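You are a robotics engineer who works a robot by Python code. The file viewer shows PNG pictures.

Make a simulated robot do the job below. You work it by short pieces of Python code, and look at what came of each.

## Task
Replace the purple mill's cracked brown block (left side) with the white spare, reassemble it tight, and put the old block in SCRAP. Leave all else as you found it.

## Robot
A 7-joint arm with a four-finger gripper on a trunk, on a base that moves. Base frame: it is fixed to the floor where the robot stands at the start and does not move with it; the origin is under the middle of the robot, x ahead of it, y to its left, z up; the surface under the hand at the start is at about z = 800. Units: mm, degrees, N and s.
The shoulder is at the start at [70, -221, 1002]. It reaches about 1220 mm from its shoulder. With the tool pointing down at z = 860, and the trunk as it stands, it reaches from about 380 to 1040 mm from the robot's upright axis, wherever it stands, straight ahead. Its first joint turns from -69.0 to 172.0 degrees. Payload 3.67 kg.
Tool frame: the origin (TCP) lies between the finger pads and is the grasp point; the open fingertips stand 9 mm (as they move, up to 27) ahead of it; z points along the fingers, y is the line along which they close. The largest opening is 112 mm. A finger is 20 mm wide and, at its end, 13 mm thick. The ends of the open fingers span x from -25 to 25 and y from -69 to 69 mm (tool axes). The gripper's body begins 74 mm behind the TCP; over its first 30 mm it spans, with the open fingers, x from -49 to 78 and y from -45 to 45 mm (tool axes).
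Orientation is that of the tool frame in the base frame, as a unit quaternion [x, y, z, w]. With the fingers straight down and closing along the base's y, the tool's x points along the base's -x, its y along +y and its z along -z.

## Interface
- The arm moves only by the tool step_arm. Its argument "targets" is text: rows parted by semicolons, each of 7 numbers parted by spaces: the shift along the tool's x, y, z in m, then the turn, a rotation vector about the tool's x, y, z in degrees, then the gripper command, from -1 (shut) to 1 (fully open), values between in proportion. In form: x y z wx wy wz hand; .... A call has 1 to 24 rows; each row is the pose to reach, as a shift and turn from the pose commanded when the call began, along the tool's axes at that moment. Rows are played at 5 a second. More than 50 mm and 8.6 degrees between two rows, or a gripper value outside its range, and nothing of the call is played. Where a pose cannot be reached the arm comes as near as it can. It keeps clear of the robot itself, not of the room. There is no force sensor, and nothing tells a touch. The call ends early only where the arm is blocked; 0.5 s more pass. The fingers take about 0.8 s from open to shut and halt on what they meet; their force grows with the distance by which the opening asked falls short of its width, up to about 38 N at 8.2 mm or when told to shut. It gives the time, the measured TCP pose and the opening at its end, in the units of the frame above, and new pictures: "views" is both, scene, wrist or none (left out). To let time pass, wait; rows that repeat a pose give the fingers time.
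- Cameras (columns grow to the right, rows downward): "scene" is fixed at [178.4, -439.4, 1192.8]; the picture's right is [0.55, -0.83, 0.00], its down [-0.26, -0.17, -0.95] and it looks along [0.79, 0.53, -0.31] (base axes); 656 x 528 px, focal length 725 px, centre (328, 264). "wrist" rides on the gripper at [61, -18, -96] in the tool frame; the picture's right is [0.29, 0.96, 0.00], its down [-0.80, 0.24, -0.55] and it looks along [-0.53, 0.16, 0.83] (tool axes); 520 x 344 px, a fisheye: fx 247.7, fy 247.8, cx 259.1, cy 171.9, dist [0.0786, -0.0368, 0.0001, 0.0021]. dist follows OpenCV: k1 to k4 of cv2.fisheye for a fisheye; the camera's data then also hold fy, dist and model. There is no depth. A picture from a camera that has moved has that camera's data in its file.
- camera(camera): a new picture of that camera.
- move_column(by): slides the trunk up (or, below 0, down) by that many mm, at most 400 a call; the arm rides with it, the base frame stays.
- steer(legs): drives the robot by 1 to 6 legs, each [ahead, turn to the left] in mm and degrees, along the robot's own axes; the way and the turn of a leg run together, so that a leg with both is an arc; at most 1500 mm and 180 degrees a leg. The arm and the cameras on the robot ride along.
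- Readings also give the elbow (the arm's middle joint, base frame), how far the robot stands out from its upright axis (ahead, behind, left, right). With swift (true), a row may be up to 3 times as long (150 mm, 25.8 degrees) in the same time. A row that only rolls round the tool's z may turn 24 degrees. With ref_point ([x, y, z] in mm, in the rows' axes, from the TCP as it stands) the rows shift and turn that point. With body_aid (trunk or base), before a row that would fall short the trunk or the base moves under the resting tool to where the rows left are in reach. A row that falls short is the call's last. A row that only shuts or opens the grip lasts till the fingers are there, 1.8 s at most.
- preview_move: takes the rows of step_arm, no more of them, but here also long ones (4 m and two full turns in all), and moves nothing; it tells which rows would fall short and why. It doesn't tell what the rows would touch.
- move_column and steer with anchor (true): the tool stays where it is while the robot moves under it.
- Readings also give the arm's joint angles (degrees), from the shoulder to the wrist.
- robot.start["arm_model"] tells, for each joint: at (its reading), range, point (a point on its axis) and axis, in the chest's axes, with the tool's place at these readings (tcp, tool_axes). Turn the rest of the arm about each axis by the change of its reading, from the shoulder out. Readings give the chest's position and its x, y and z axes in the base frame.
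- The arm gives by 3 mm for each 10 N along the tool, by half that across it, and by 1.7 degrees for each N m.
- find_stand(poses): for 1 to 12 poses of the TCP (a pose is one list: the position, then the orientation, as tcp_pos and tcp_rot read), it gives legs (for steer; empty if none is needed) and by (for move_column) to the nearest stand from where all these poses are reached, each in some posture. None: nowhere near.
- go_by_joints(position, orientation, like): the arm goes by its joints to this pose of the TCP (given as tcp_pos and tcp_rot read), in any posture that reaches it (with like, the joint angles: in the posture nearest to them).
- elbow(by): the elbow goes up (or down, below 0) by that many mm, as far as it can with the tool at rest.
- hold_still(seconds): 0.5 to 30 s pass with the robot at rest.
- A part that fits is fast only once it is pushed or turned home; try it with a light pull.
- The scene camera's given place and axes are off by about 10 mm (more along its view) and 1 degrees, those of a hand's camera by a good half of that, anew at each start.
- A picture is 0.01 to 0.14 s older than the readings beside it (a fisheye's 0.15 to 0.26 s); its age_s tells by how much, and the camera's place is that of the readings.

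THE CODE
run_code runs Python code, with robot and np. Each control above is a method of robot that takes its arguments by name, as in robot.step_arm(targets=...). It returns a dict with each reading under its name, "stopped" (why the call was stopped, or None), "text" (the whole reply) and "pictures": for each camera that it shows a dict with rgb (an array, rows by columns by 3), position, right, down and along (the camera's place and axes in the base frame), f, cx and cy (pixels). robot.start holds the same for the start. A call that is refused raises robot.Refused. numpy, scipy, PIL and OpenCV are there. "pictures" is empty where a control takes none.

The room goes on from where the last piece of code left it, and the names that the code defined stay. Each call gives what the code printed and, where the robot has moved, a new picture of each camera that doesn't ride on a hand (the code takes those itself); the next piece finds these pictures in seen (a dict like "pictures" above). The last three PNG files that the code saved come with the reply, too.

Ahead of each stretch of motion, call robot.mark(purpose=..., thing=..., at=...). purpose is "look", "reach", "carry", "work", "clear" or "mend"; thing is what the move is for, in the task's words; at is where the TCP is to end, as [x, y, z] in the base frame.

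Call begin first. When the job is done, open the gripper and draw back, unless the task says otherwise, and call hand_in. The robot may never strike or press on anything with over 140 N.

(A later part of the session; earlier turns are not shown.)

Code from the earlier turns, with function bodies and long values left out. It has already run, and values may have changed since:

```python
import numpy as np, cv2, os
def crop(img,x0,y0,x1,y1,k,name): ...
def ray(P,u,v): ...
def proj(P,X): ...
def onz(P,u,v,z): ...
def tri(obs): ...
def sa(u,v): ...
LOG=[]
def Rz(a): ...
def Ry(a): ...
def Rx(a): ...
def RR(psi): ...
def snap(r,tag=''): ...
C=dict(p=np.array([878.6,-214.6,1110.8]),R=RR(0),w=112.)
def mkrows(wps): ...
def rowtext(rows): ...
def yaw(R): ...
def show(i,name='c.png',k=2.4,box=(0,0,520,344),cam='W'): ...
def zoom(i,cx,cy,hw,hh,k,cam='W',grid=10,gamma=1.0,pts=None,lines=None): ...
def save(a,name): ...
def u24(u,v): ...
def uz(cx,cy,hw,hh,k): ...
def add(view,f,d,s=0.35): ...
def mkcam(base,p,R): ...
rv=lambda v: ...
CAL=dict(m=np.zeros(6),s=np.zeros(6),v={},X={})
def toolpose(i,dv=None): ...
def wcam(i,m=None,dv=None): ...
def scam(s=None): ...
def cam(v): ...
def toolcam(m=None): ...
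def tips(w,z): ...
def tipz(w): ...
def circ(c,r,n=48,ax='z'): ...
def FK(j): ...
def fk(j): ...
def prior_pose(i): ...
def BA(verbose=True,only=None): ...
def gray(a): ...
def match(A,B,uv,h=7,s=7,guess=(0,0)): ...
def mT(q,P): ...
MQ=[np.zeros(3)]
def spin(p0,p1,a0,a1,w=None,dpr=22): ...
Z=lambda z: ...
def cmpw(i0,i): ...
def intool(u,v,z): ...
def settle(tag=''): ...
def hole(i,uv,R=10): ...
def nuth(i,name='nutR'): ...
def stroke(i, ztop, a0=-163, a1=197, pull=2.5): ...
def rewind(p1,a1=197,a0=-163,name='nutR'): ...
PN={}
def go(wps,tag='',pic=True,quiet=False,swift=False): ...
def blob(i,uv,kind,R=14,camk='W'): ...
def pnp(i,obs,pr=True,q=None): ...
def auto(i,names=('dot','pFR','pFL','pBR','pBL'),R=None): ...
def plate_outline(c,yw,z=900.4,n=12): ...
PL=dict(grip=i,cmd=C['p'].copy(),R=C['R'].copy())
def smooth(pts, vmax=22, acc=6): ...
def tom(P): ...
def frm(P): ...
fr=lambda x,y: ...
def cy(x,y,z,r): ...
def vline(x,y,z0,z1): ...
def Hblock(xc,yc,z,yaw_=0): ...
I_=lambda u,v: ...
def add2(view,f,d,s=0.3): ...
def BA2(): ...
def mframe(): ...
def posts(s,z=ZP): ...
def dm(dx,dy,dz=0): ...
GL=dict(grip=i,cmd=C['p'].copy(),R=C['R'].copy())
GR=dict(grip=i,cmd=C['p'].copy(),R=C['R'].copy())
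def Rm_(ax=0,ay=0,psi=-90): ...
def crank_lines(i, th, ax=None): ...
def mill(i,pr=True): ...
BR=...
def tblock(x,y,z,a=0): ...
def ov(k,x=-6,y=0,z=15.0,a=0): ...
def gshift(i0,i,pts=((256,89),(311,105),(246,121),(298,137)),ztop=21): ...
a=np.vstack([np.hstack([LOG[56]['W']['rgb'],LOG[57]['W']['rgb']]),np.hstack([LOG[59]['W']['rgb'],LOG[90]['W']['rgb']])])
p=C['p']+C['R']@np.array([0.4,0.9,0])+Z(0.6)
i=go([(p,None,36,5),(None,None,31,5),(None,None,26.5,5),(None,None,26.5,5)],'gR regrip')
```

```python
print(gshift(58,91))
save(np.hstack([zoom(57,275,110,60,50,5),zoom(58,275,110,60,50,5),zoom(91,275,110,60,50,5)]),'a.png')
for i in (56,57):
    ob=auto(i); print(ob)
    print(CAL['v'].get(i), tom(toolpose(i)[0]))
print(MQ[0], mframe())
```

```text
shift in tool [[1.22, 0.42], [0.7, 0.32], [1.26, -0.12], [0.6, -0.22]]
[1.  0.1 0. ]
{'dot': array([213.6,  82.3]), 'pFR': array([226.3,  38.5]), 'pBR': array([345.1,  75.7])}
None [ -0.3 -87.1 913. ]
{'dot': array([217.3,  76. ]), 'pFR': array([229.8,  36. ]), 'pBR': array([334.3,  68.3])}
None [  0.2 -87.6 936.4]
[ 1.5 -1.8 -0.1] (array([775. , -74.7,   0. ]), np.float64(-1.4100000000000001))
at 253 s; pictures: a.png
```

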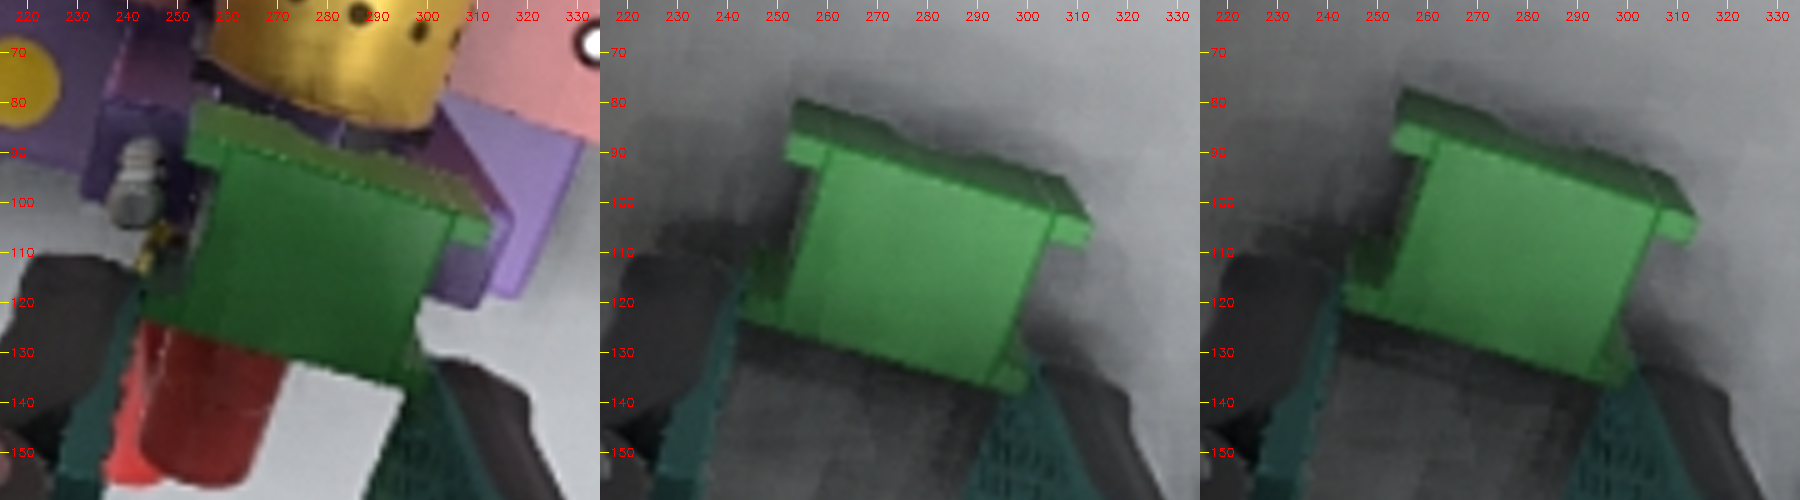

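```python
yw=-90.5
blk_t=np.array([33.3,0.1,0])
tgt=frm([0,-54.9,0])-RR(yw)@blk_t; tgt[2]=936; tgt[:2]-=np.array([1.0,-0.9])
print(tgt,tom(tgt))
robot.mark(purpose='carry',thing='right green block',at=[tgt[0],tgt[1],912])
p0=C['p'].copy()
i=go(smooth([(p0+Z(95),-91.6),(np.r_[p0[:2]*0.7+tgt[:2]*0.3,962],-91.2),(np.r_[tgt[:2],964],yw),(tgt,yw)],vmax=28,acc=7),'gR over')
mill(i); ob=auto(i); print(ob); dv=pnp(i,ob); print(tom(toolpose(i,dv)[0]))
save(np.hstack([zoom(57,275,105,70,60,6),zoom(i,275,105,70,60,6)]),'a.png')
```

```text
[ 772.3 -162.   936. ] [ -0.6 -87.3 936. ]
92 gR over t 256.2 cmd [ 772.3 -162.   936. ] yaw -90.5 fk [ 772.8 -162.6  935.9] e [ 0.5 -0.6 -0.1] er [-0.18, -0.12, 0.13] rd [0.6 0.9 0.5] w 32.1 j7 116.6 chz 1002.3 -450.0
mill [1.28, -1.89, -0.23] n 6 rms 0.23 not taken median shift px [-0.09, 0.11]
{'dot': array([218. ,  74.2]), 'pFR': array([232.5,  34. ]), 'pBR': array([335.4,  69. ])}
92 dv [-0.14, 0.25, 1.13, -0.02, -0.06, 0.0] tool [ 772.6 -162.4  937. ] res [0.4, 0.3, -0.2, -0.4, -0.1, 0.2]
[ -0.2 -87.7 937. ]
at 256 s; pictures: scene, a.png
```

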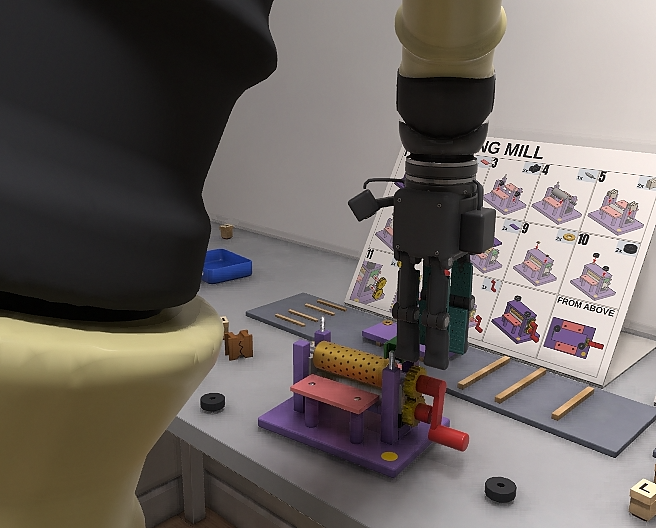

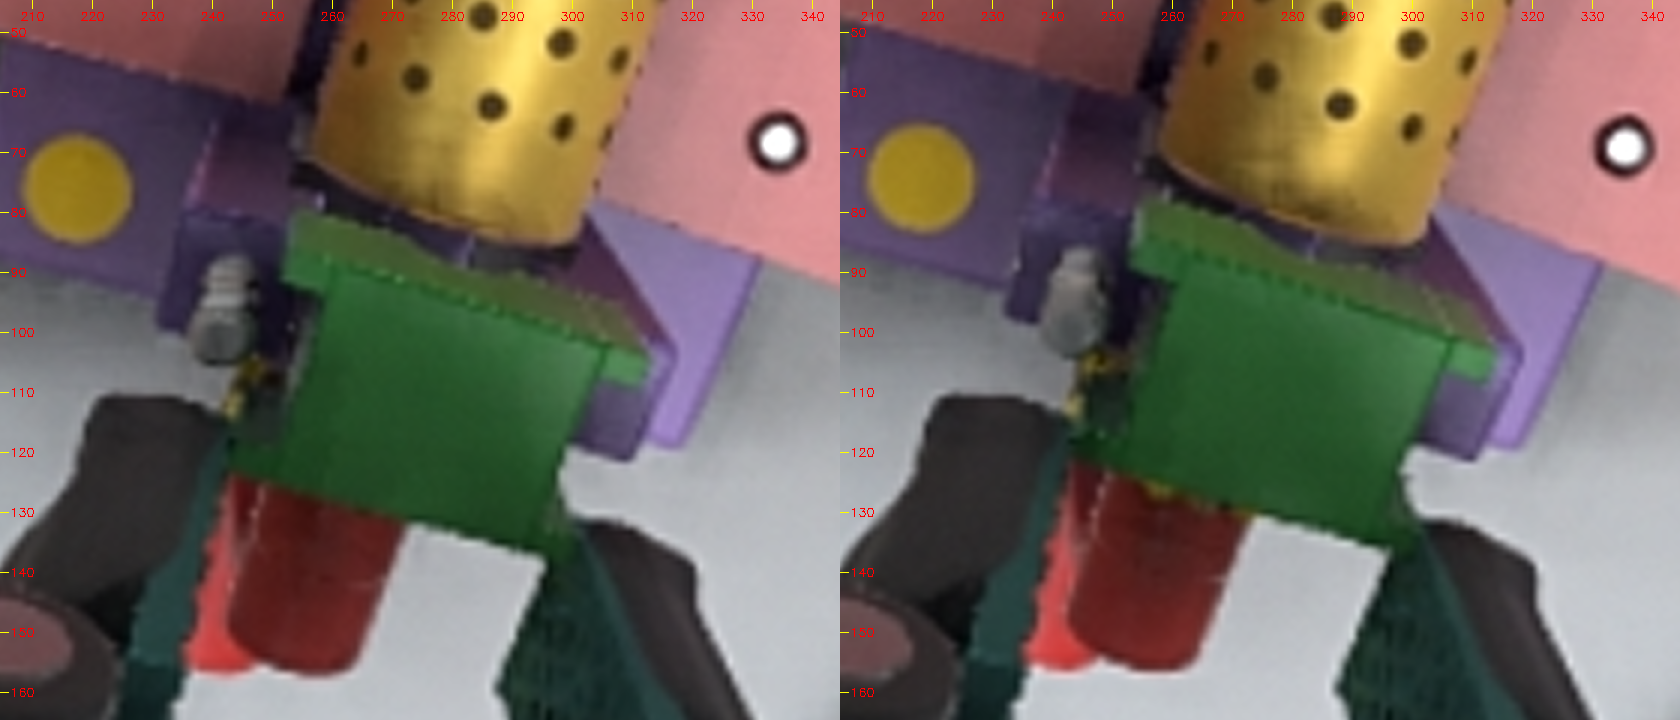

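```python
print(gshift(57,92,pts=((256,89),(311,105),(259,90),(305,102),(296,136))))
def blk_in_mill(i,ct,yt,dv):
    p,R=toolpose(i,dv); return tom(p+R@ct), yaw(R)-yt-(mframe()[1]-90)
for i in (56,57,92):
    dv=pnp(i,auto(i),pr=False); p,R=toolpose(i,dv)
    ct=np.array([32.3,0,37]) if i<90 else np.array([33.3,0.1,37])
    print(i,tom(p),blk_in_mill(i,ct,0 if i<90 else 1.2,dv))
i=92; dv=pnp(i,auto(i),pr=False); cam=wcam(i,dv=dv); p,R=toolpose(i,dv)
L=[proj(cam,q) for q in posts(-1)]
Hb=Hblock(0,0,0); Ht=np.c_[Hb[:,1],Hb[:,0],Hb[:,2]]@Rz(1.2).T+np.array([33.3,0.1,21.3])
L.append(proj(cam,p+Ht@R.T))
save(zoom(i,275,105,55,45,12,gamma=0.7,lines=L),'a.png')
```

```text
shift in tool [[1.26, 0.19], [0.44, 0.45], [1.29, 0.6], [0.72, 0.25], [0.61, -0.09]]
[0.7 0.3 0. ]
56 [ -0.8 -87.1 912.8] (array([ -0.5, -54.9, 875.7]), np.float64(-0.3072466895520449))
57 [ -0.2 -87.1 936.3] (array([ -0. , -54.9, 899.2]), np.float64(-0.31206459401990116))
92 [ -0.2 -87.7 937. ] (array([ -0.6, -54.5, 899.9]), np.float64(-0.15812742596702378))
at 256 s; pictures: a.png
```

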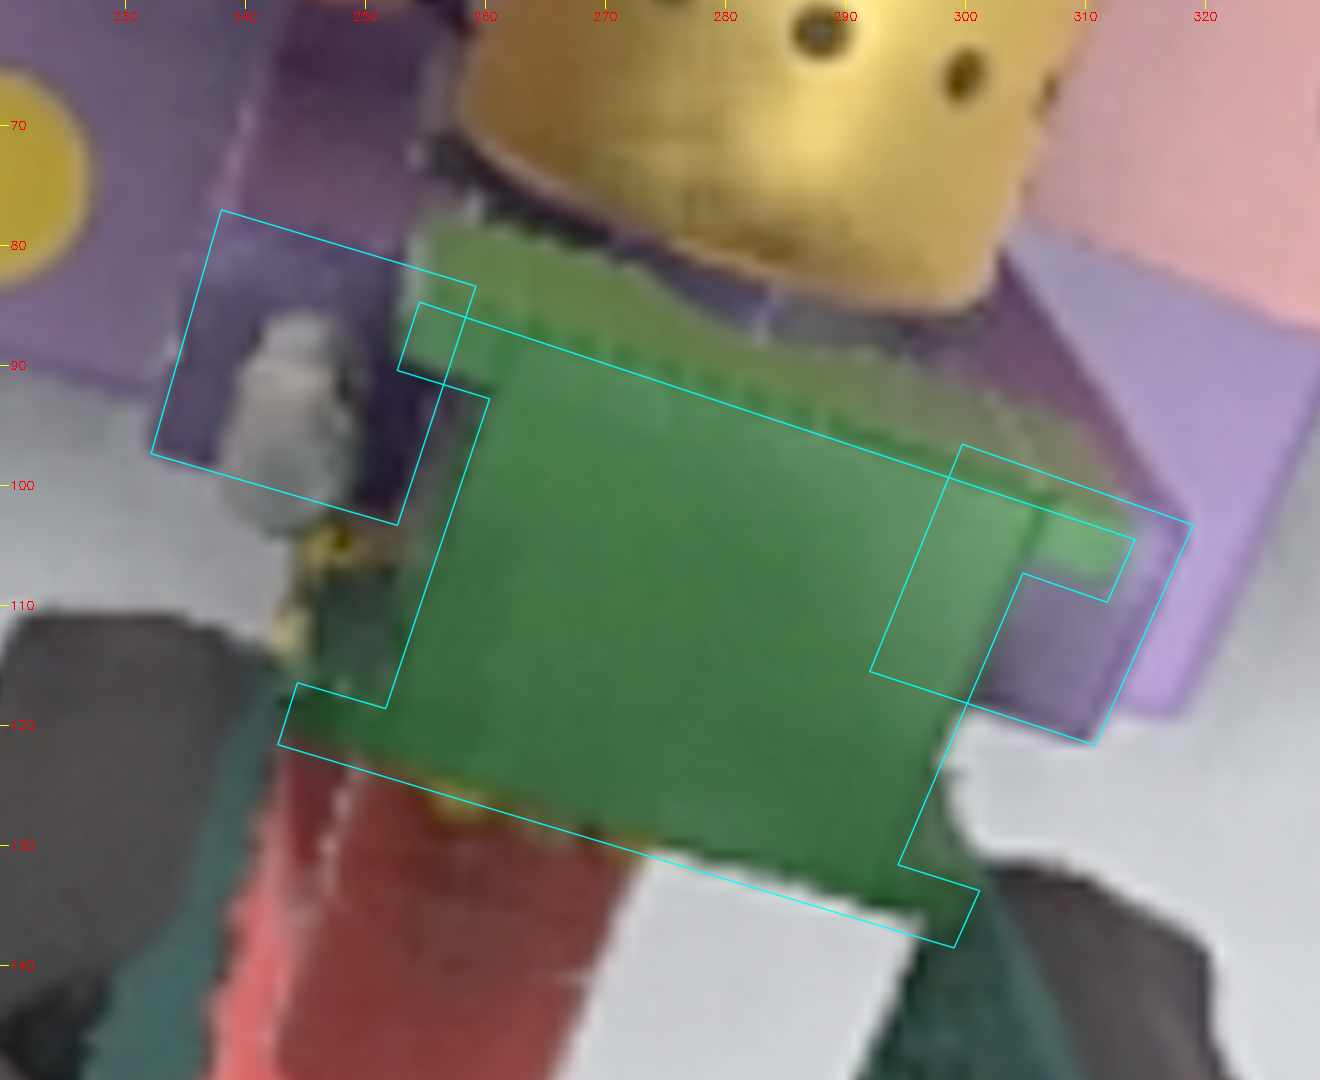

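```python
p=C['p']+dm(0.4,-0.6)
i=go([(p-Z(4),-90.4,None,4),(p-Z(12),None,None,3)],'gR in')
mill(i); dv=pnp(i,auto(i),pr=False); print(tom(toolpose(i,dv)[0]), blk_in_mill(i,np.array([33.6,0.1,37]),1.2,dv))
print(gshift(92,i,pts=((258,88),(312,104),(261,89),(306,101),(296,135))))
save(np.hstack([zoom(92,275,105,70,60,6),zoom(i,275,105,70,60,6)]),'a.png')
```

```text
93 gR in t 257.9 cmd [ 772.7 -162.6  924. ] yaw -90.4 fk [ 772.6 -163.   923.4] e [-0.1 -0.4 -0.6] er [-0.22, -0.14, 0.02] rd [ 0.   0.  -0.3] w 32.1 j7 116.6 chz 1002.3 -450.0
mill [1.27, -1.89, -0.17] n 6 rms 0.23 not taken median shift px [-0.02, 0.12]
[ -0.  -88.  924.5] (array([ -0.4, -54.6, 887.4]), np.float64(-0.1811484439473645))
shift in tool [[-0.22, -0.09], [-0.18, 0.04], [-0.14, -0.29], [0.13, 0.1], [0.05, 0.03]]
[-0.1  0.   0. ]
at 258 s; pictures: scene, a.png
```

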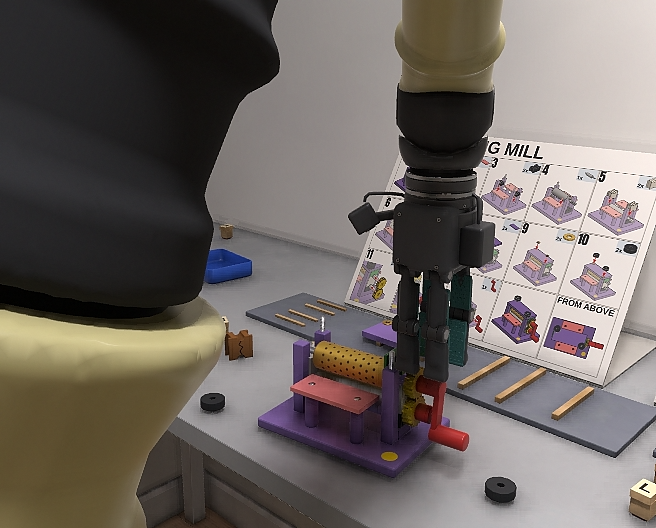

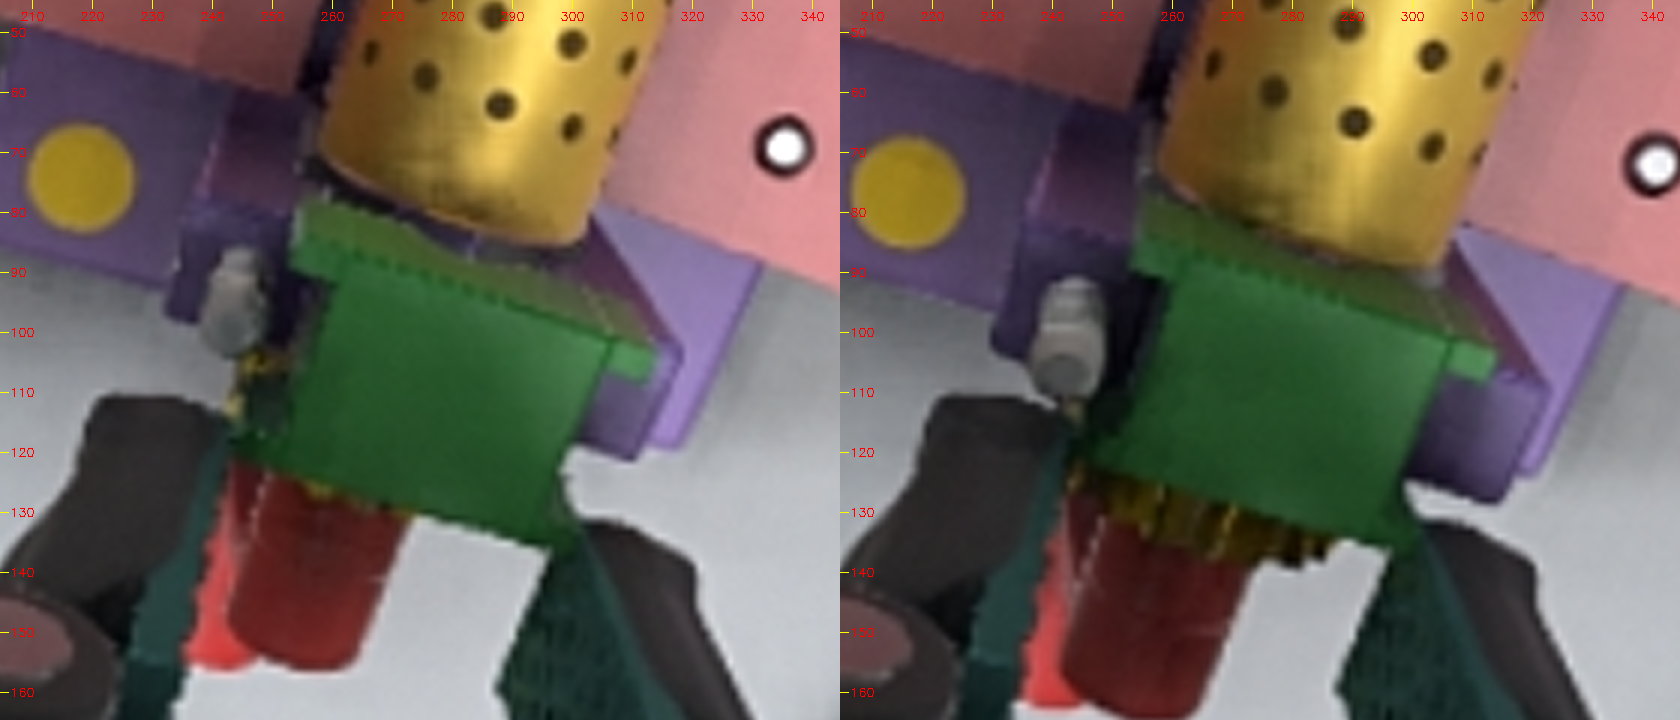

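```python
p=C['p']+dm(0.2,-0.1); p[2]=912.3
i=go([(p,None,None,3)],'gR seated')
dv=pnp(i,auto(i),pr=False); print(blk_in_mill(i,np.array([33.6,0.1,37]),1.2,dv))
sh=gshift(92,i,pts=((258,88),(312,104),(261,89),(306,101),(296,135)))
if np.abs(sh[:2]).max()<0.8:
    robot.mark(purpose='clear',thing='right green block',at=p.tolist())
    j=go([(None,None,34,5),(None,None,42,5)],'gR free'); mill(j)
else: j=i
save(np.hstack([zoom(55,275,105,70,60,4),zoom(i,275,105,70,60,4),zoom(j,275,105,70,60,4)]),'a.png')
```

```text
94 gR seated t 259.5 cmd [ 772.9 -162.7  912.3] yaw -90.4 fk [ 773.7 -163.2  912.7] e [ 0.8 -0.5  0.4] er [-0.09, -0.06, 0.0] rd [ 0.  -0.2  0.7] w 32.1 j7 117.4 chz 1002.4 -450.0
(array([  0.1, -54.9, 875.9]), np.float64(-0.19365984140087278))
shift in tool [[0.22, 0.32], [0.1, 0.46]]
95 gR free t 260.9 cmd [ 772.9 -162.7  912.3] yaw -90.4 fk [ 772.6 -163.   912.1] e [-0.3 -0.3 -0.2] er [-0.05, 0.06, 0.05] rd [-0.1 -0.2  0.4] w 42.3 j7 117.3 chz 1002.4 -450.0
mill [1.29, -1.92, -0.14] n 6 rms 0.19 not taken median shift px [0.02, 0.12]
at 261 s; pictures: scene, a.png
```

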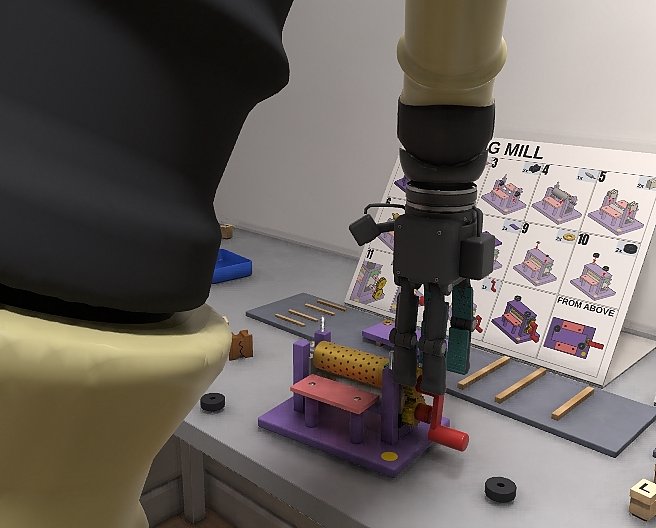

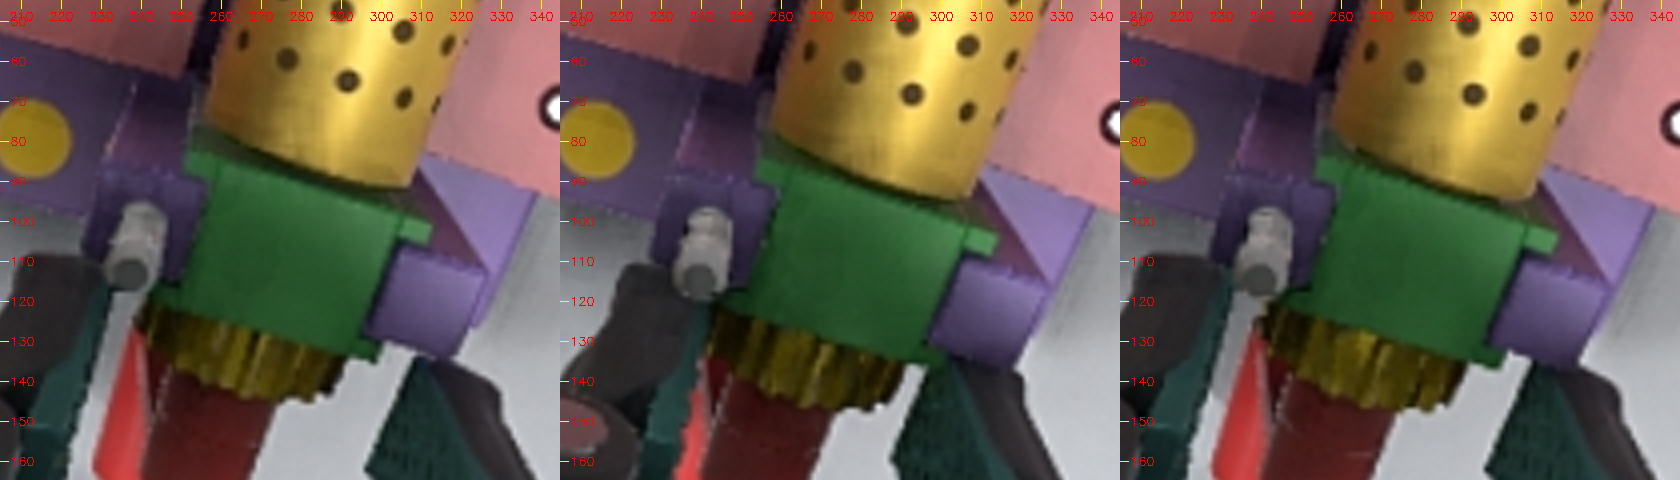

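```python
tgt=GL['rest_cmd']+np.array([0.3,0.3,-0.3])
robot.mark(purpose='reach',thing='left green block',at=tgt.tolist())
p0=C['p'].copy()
i=go(smooth([(p0+Z(50),-90.5),(np.array([764,60,960]),-91.3),(np.r_[tgt[:2],905],-91.6),(tgt,-91.6)],vmax=36,acc=8),'gL pre')
print(fk(LOG[54]['j'])[0])
save(np.hstack([zoom(54,275,110,70,60,6),zoom(i,275,110,70,60,6)]),'a.png')
```

```text
96 gL pre t 265.0 cmd [762.3 125.3 830.5] yaw -91.6 fk [762.6 124.9 830. ] e [ 0.3 -0.4 -0.5] er [-0.14, -0.0, 0.06] rd [0.6 2.  0. ] w 42.3 j7 134.8 chz 1002.6 -450.0
[762.6 125.5 830.9]
at 265 s; pictures: scene, a.png
```

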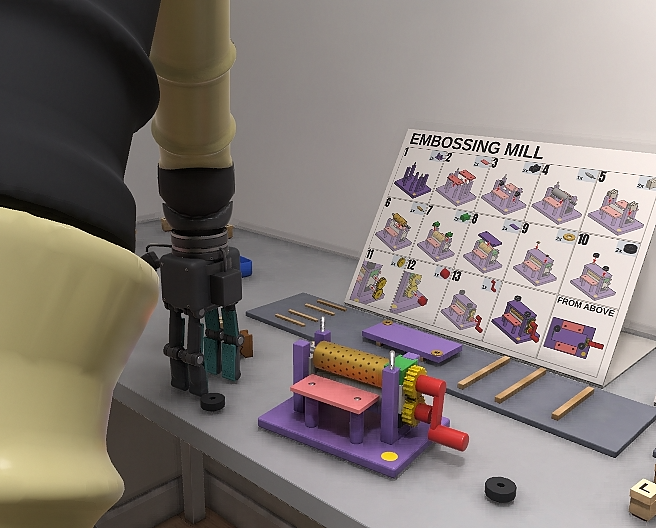

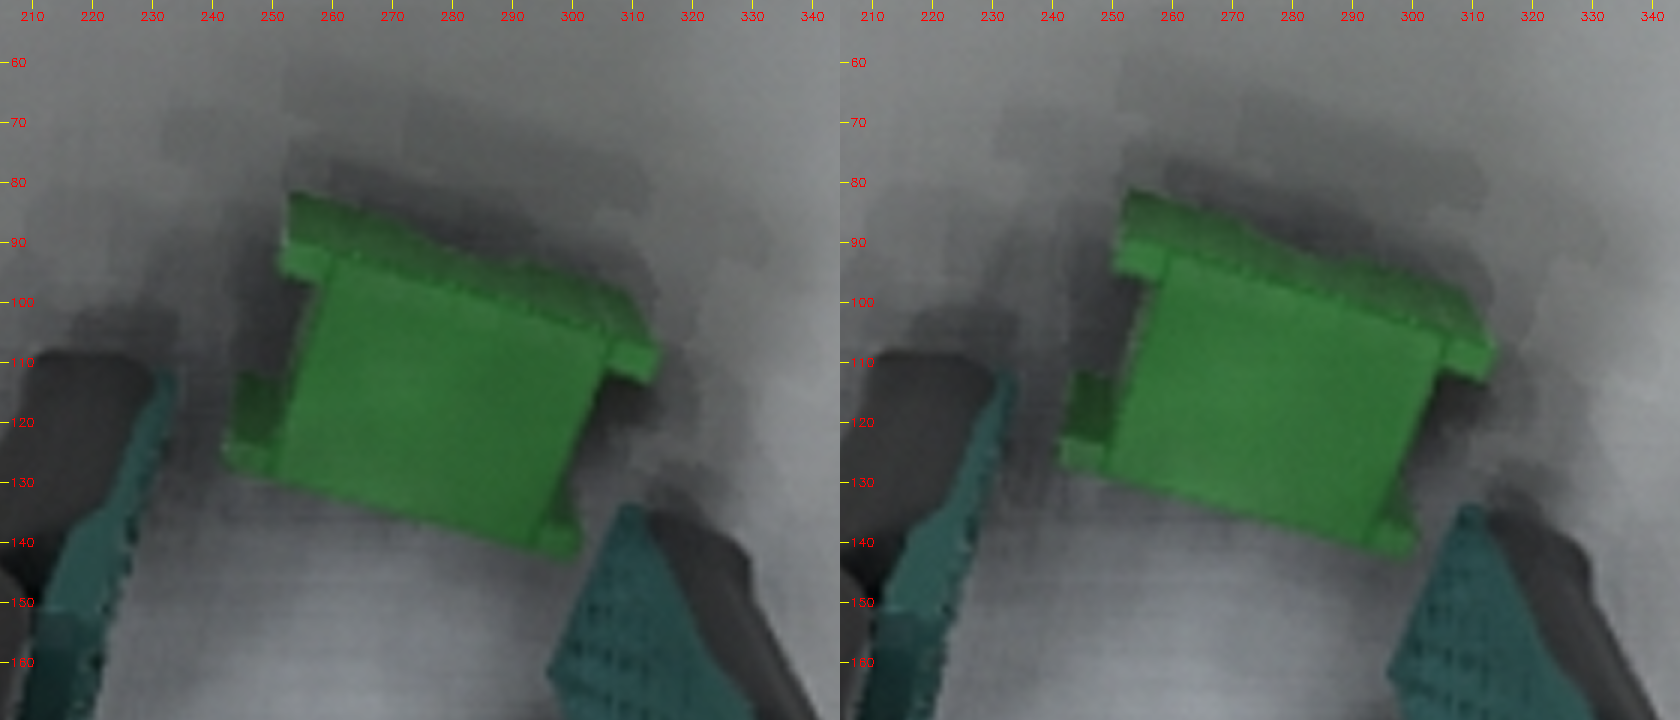

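```python
GP=((253,92),(312,109),(259,94),(305,107),(297,140),(245,126))
sh=gshift(54,96,pts=GP,ztop=16)
p=C['p']+C['R']@np.array([sh[0]+0.5,sh[1],0])+Z(0.3)
i=go([(p,None,36,5),(None,None,31,5),(None,None,26.5,5),(None,None,26.5,5)],'gL regrip')
print(gshift(53,i,pts=GP,ztop=16))
save(np.hstack([zoom(52,275,110,60,50,5),zoom(53,275,110,60,50,5),zoom(i,275,110,60,50,5)]),'a.png')
```

```text
shift in tool [[0.07, -0.38], [0.09, -0.4], [0.13, -0.55], [0.01, -0.41], [0.11, -0.41], [-0.01, -0.21]]
97 gL regrip t 266.6 cmd [761.9 125.9 830.8] yaw -91.6 fk [762.6 124.9 830. ] e [ 0.7 -1.  -0.8] er [-0.14, -0.0, 0.16] rd [ 1.1  1.5 -0.6] w 31.9 j7 134.7 chz 1002.6 -450.0
shift in tool [[-0.27, -0.11], [-0.22, 0.55], [-0.25, -0.14], [-0.22, 0.0], [-0.31, -0.15], [-0.32, 0.01]]
[-0.3 -0.1  0. ]
at 267 s; pictures: scene, a.png
```

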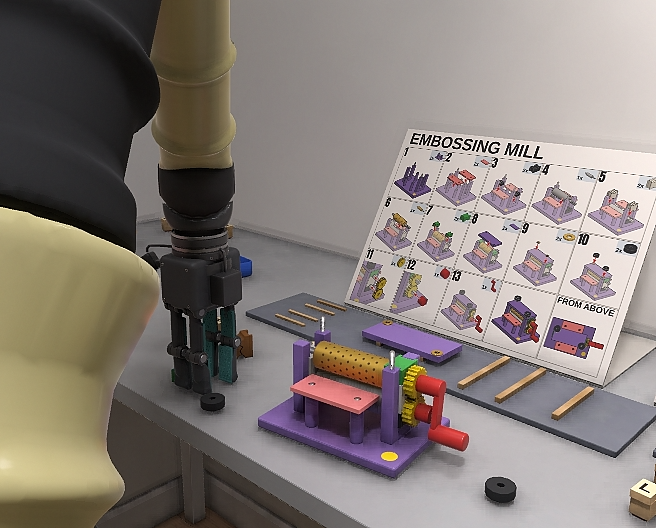

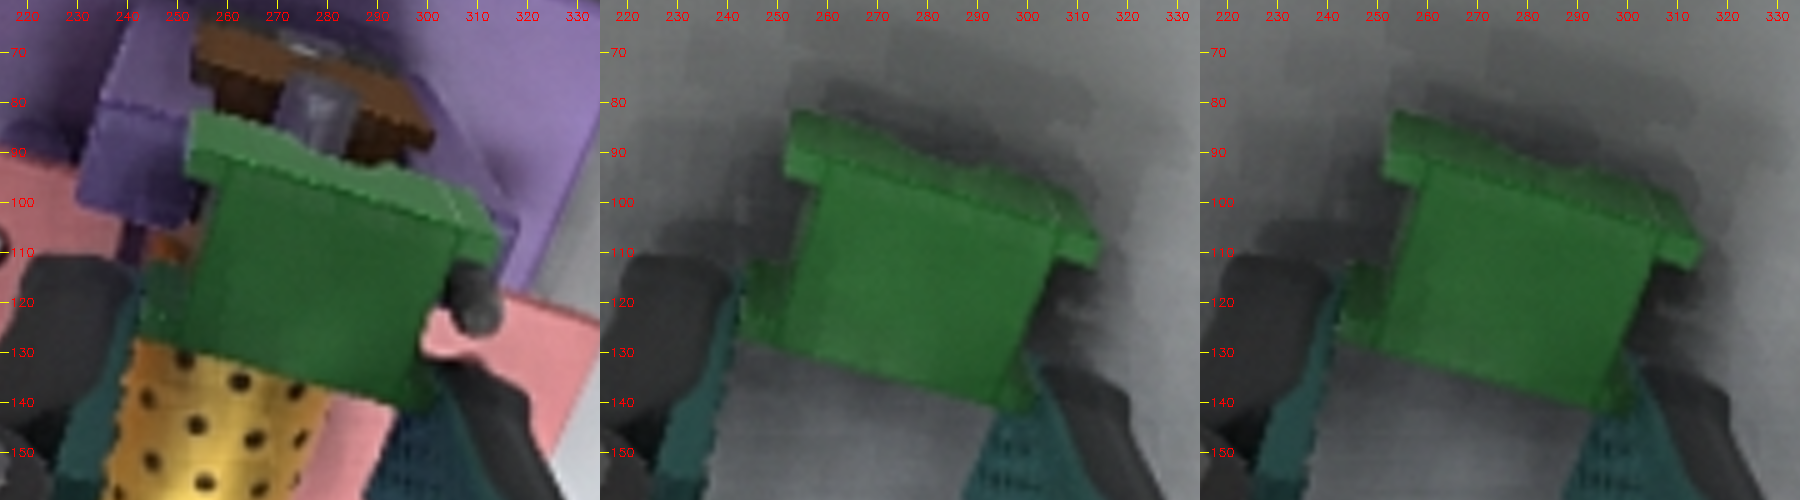

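```python
for k in (51,52):
    dv=pnp(k,auto(k),pr=False); print(k,auto(k).keys(),tom(toolpose(k,dv)[0]),blk_in_mill(k,np.array([32.6,0,32]),0,dv),fk(LOG[k]['j'])[0]-LOG[k]['cp'])
yw=-91.5
tgt=frm([0.2,22.2,931])-np.array([0.4,-0.6,0]); print(tgt)
robot.mark(purpose='carry',thing='left green block',at=[tgt[0],tgt[1],908])
p0=C['p'].copy()
i=go(smooth([(p0+Z(85),-91.6),(np.r_[p0[:2]*0.6+tgt[:2]*0.4,959],yw),(np.r_[tgt[:2],961],yw),(tgt,yw)],vmax=30,acc=7),'gL over')
mill(i); ob=auto(i); print(ob); dv=pnp(i,ob); print(tom(toolpose(i,dv)[0]),blk_in_mill(i,np.array([32.4,-0.1,32]),0,dv))
save(np.hstack([zoom(52,275,105,70,60,6),zoom(i,275,105,70,60,6)]),'a.png')
```

```text
51 dict_keys(['dot', 'pFR', 'pFL']) [ -0.9  23.1 908.1] (array([ -0.6,  55.6, 876. ]), np.float64(1.0832130882939595)) [ 0.6 -0.7 -0.4]
52 dict_keys(['pFR', 'pFL', 'pBL']) [ -1.2  27.  938.8] (array([ -0.9,  59.5, 906.8]), np.float64(-0.600579116684969)) [ 0.4 -0.7 -0. ]
[775.4 -51.9 931. ]
98 gL over t 270.3 cmd [775.4 -51.9 931. ] yaw -91.5 fk [775.1 -50.8 931.6] e [-0.2  1.1  0.6] er [-0.04, 0.03, 0.07] rd [0.9 2.8 1.3] w 31.9 j7 124.6 chz 1002.5 -450.0
mill [1.47, -1.73, -0.16] n 7 rms 0.28 not taken median shift px [-0.01, 0.02]
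{'pFR': array([205.4, 173.5]), 'pFL': array([212.4, 110.9])}
98 dv [-2.54, -1.56, -3.14, -0.04, 0.0, -0.57] tool [772.6 -52.4 928.5] res [-3.0, -0.7, 2.6, 0.7]
[ -3.   22.3 928.5] (array([ -2.7,  54.6, 896.4]), np.float64(-0.5921580330761742))
at 270 s; pictures: scene, a.png
```

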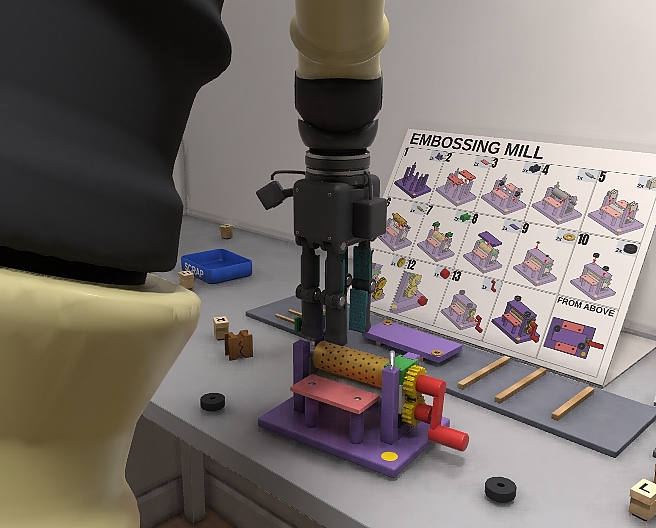

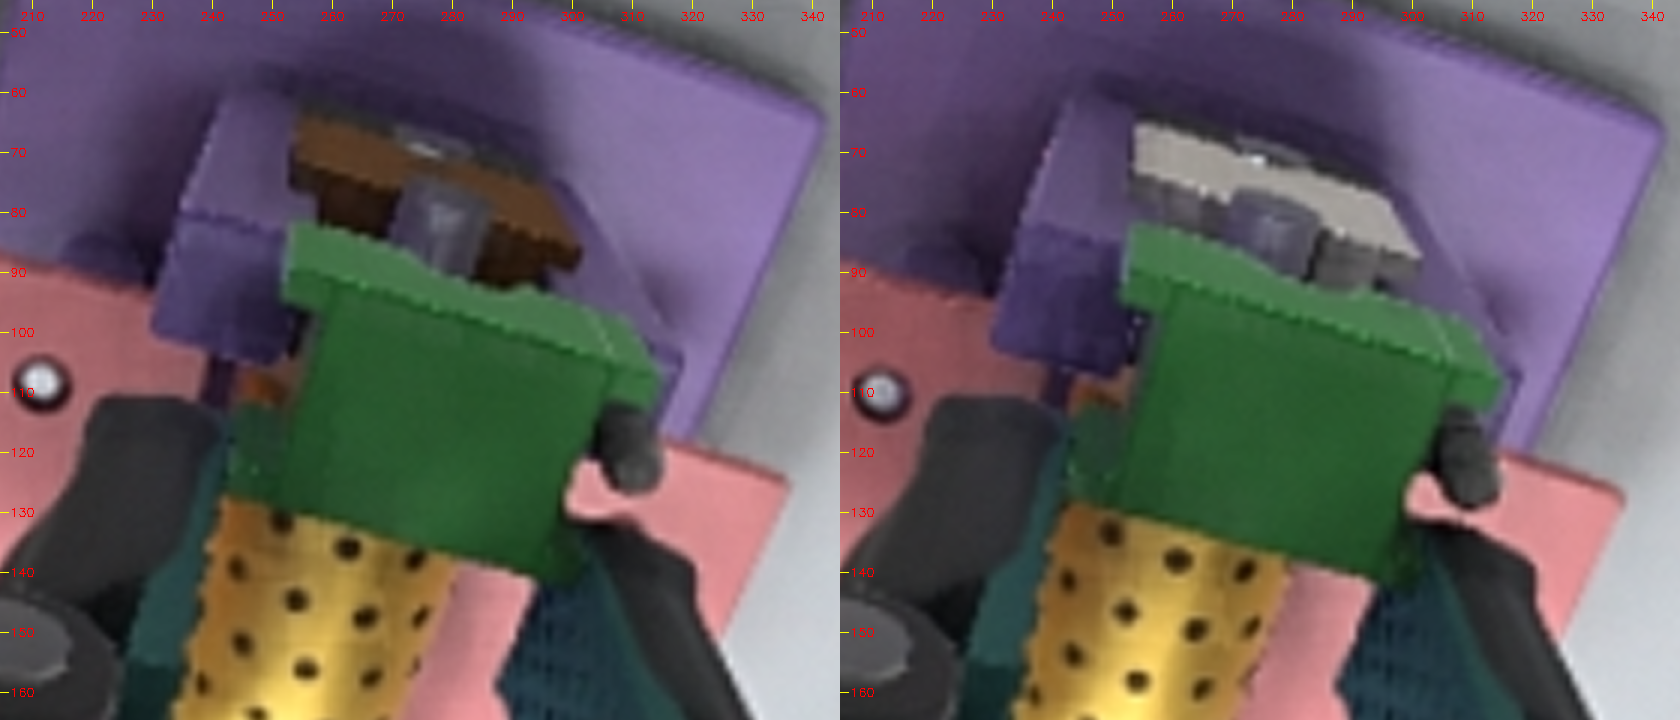

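```python
print('block',gshift(52,98,pts=((253,92),(260,93),(305,107)),ztop=16))
print('post',gshift(52,98,pts=((235,80),(231,99),(317,105)),ztop=932-891.8))
print('table',gshift(52,98,pts=((212,108),(335,126)),ztop=932-859.2))
print('base',gshift(52,98,pts=((341,65),),ztop=932-812.7))
for k in (51,52,98): print(k,tom(fk(LOG[k]['j'])[0]))
for k in (52,98):
    cam=wcam(k,dv=np.zeros(6)); p,R=toolpose(k,np.zeros(6))
    L=[proj(cam,q) for q in posts(1)]
    Hb=Hblock(0,0,0); Ht=np.c_[Hb[:,1],Hb[:,0],Hb[:,2]]+np.array([32.6,0,16.3])
    L.append(proj(cam,p+Ht@R.T))
    save(zoom(k,275,105,55,45,9,gamma=0.7,lines=L),'a%d.png'%k)
```

```text
shift in tool [[-0.05, -0.01], [-0.1, -0.05], [-0.19, -0.2]]
block [-0.1 -0.   0. ]
shift in tool [[-1.26, 0.4], [-1.37, 0.18], [-0.58, 0.16]]
post [-1.3  0.2  0. ]
shift in tool [[-1.29, 0.28], [-1.81, 0.1]]
table [-1.5  0.2 -0. ]
shift in tool [[-1.8, 0.52]]
base [-1.8  0.5  0. ]
51 [  0.3  21.8 907.6]
52 [  0.1  21.9 932. ]
98 [ -0.5  23.9 931.6]
at 270 s; pictures: a52.png, a98.png
```

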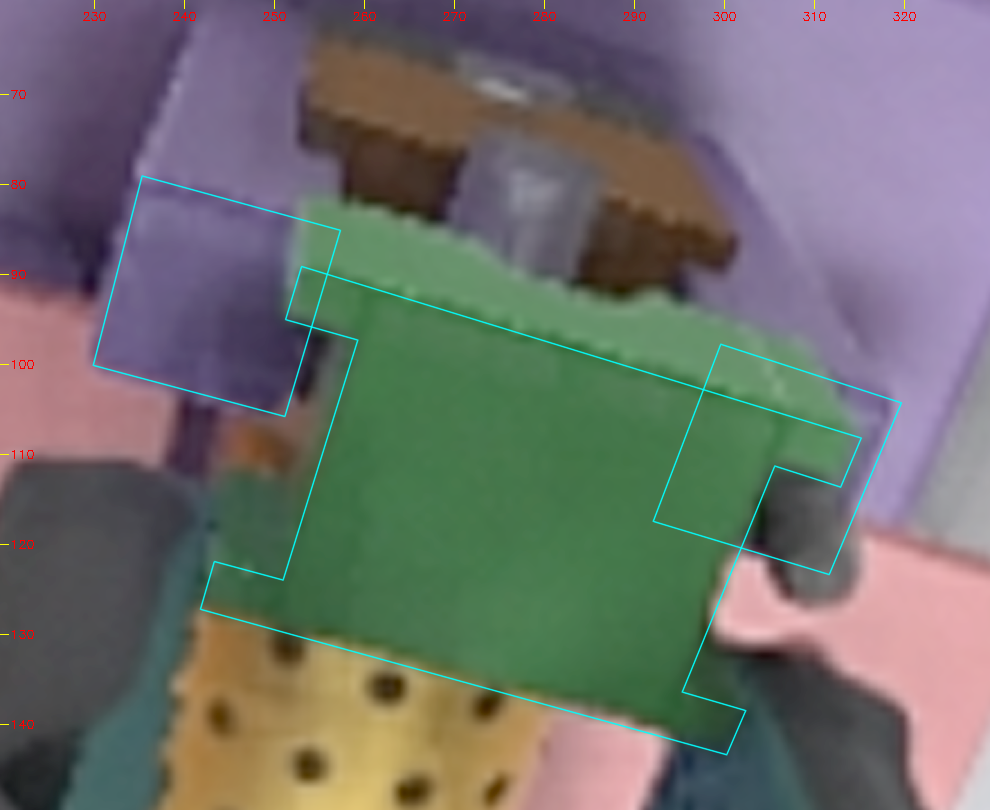

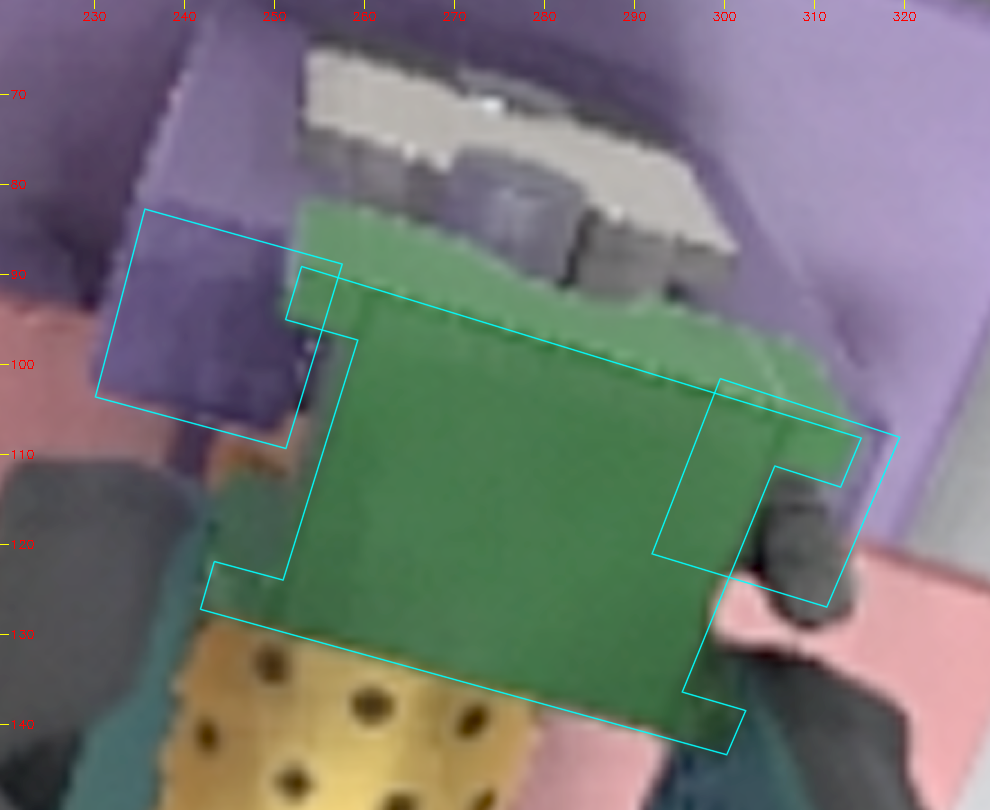

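```python
def postoff(i,uvs,Ps):
    pass
p=C['p']+dm(0.2,-0.8); p[2]=925.5
i=go([(p,None,None,3)],'gL close')
def bgshift(i0,i,items):
    # offset of the hand against the mill, from mill points tracked between two hand pictures (base axes, on top of FK)
    a=gray(LOG[i0]['W']['rgb']);b=gray(LOG[i]['W']['rgb']); c0=wcam(i0,dv=np.zeros(6)); c1=wcam(i,dv=np.zeros(6)); out=[]
    for uv,z in items:
        P=onz(c0,*uv,z); g=proj(c1,P)-np.array(uv); d,c=match(a,b,uv,h=6,s=6,guess=g)
        if d is not None and c>0.8: out.append((P-onz(c1,*(np.array(uv)+d),z))[:2])
    out=np.array(out); print('extra',out.round(2).tolist()); return np.r_[np.median(out,0),0]
IT=[((235,80),891.8),((231,99),891.8),((212,108),859.2),((335,126),859.2),((341,65),812.7)]
for k in (98,i):
    e=bgshift(52,k,IT); print(k,tom(fk(LOG[k]['j'])[0]+e))
save(np.hstack([zoom(52,275,105,70,60,6),zoom(i,275,105,70,60,6)]),'a.png')
```

```text
99 gL close t 271.7 cmd [775.5 -52.7 925.5] yaw -91.5 fk [776.1 -52.  926.5] e [0.6 0.7 1. ] er [-0.06, 0.04, 0.02] rd [ 2.4  0.4 -0.3] w 31.9 j7 125.3 chz 1002.4 -450.0
extra [[0.29, -0.77], [0.45, -0.7], [0.22, -0.77], [0.66, -0.67], [0.39, -0.63]]
98 [ -0.1  23.2 931.6]
extra [[-0.16, -0.92], [-0.28, -0.24], [-0.3, -0.4], [-0.02, -0.32], [-0.07, -0.35]]
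99 [  0.4  22.4 926.5]
at 272 s; pictures: scene, a.png
```

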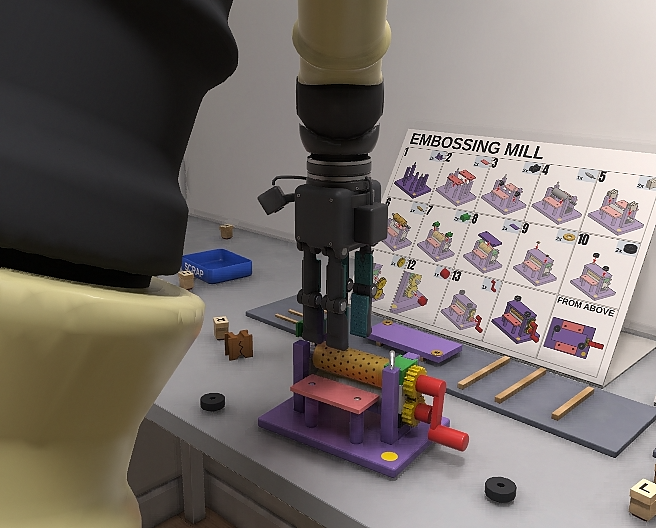

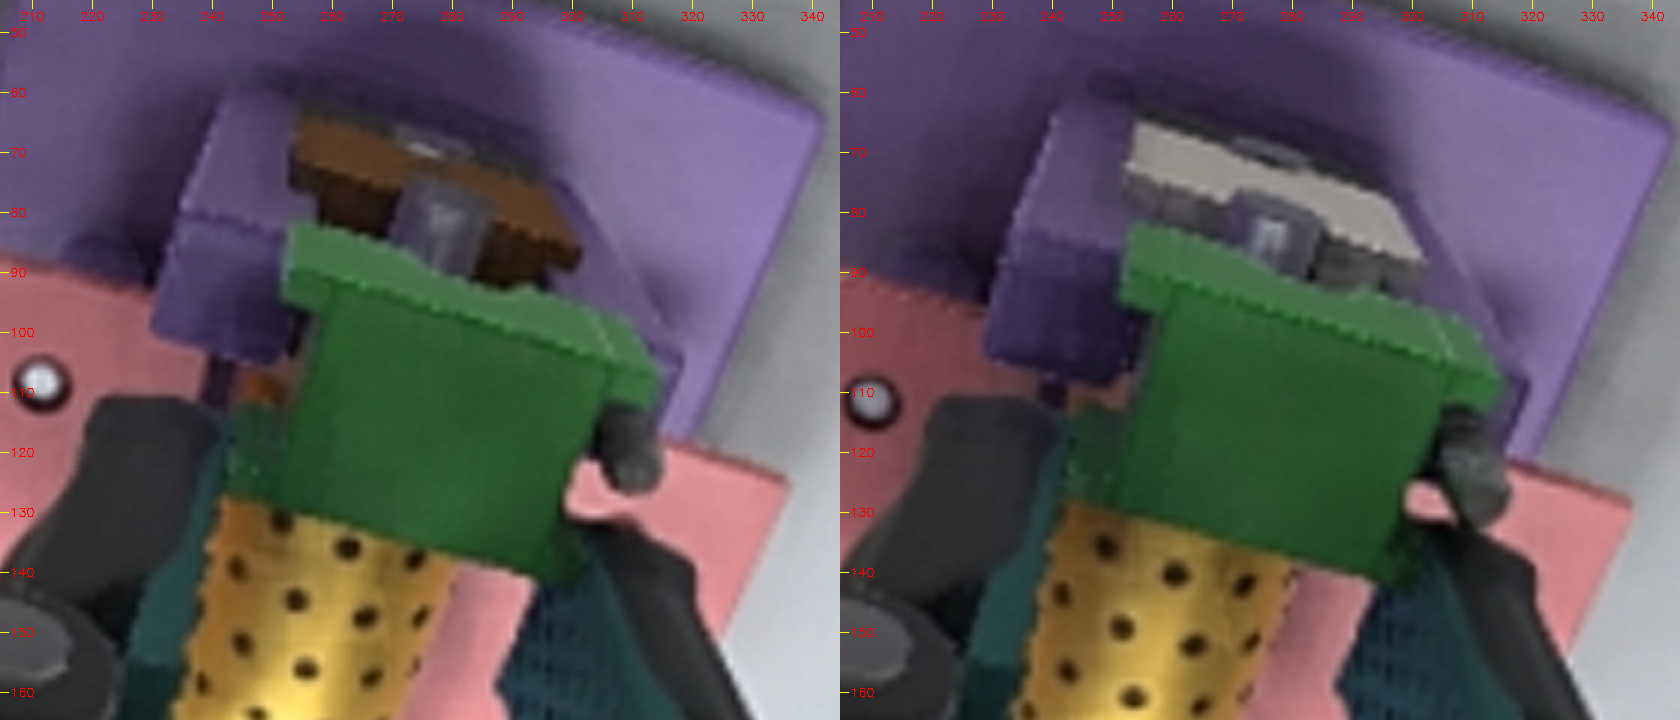

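```python
p=C['p']+dm(-0.1,-0.2); p[2]=918.5
i=go([(p,None,None,2.5)],'gL in')
sh=gshift(99,i,pts=((253,92),(260,93),(305,107),(313,108)),ztop=16); e=bgshift(52,i,IT); print(tom(fk(LOG[i]['j'])[0]+e))
j=i
if np.abs(sh[:2]).max()<0.5:
    p[2]=906.8
    j=go([(p,None,None,3)],'gL seated')
    sh=gshift(99,j,pts=((253,92),(260,93),(305,107),(313,108)),ztop=16); e=bgshift(52,j,IT); print(tom(fk(LOG[j]['j'])[0]+e)); mill(j)
save(np.hstack([zoom(51,275,105,70,60,4),zoom(i,275,105,70,60,4),zoom(j,275,105,70,60,4)]),'a.png')
```

```text
100 gL in t 273.0 cmd [775.4 -52.9 918.5] yaw -91.5 fk [776.1 -52.8 919.6] e [0.7 0.1 1.1] er [-0.05, -0.02, -0.08] rd [1.8 1.8 0.5] w 31.9 j7 125.3 chz 1002.4 -450.0
shift in tool [[-0.17, -0.05], [0.03, 0.05], [0.12, -0.03], [-0.23, 0.02]]
extra [[-0.44, -0.35], [-0.5, -0.06], [-0.22, 0.05], [-0.4, -0.04]]
[  0.1  21.9 919.6]
101 gL seated t 274.6 cmd [775.4 -52.9 906.8] yaw -91.5 fk [776.1 -52.8 907.7] e [0.7 0.2 0.9] er [-0.12, 0.14, 0.17] rd [1.7 1.  3.1] w 31.9 j7 125.1 chz 1002.4 -450.0
shift in tool [[0.27, 0.15], [0.06, -0.1], [0.08, -0.84]]
extra [[-0.13, -0.97], [-0.27, 0.07], [0.58, -0.16], [0.09, -0.08]]
[  0.5  21.9 907.7]
mill [1.39, -1.72, -0.15] n 7 rms 0.27 not taken median shift px [-0.04, 0.02]
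at 275 s; pictures: scene, a.png
```

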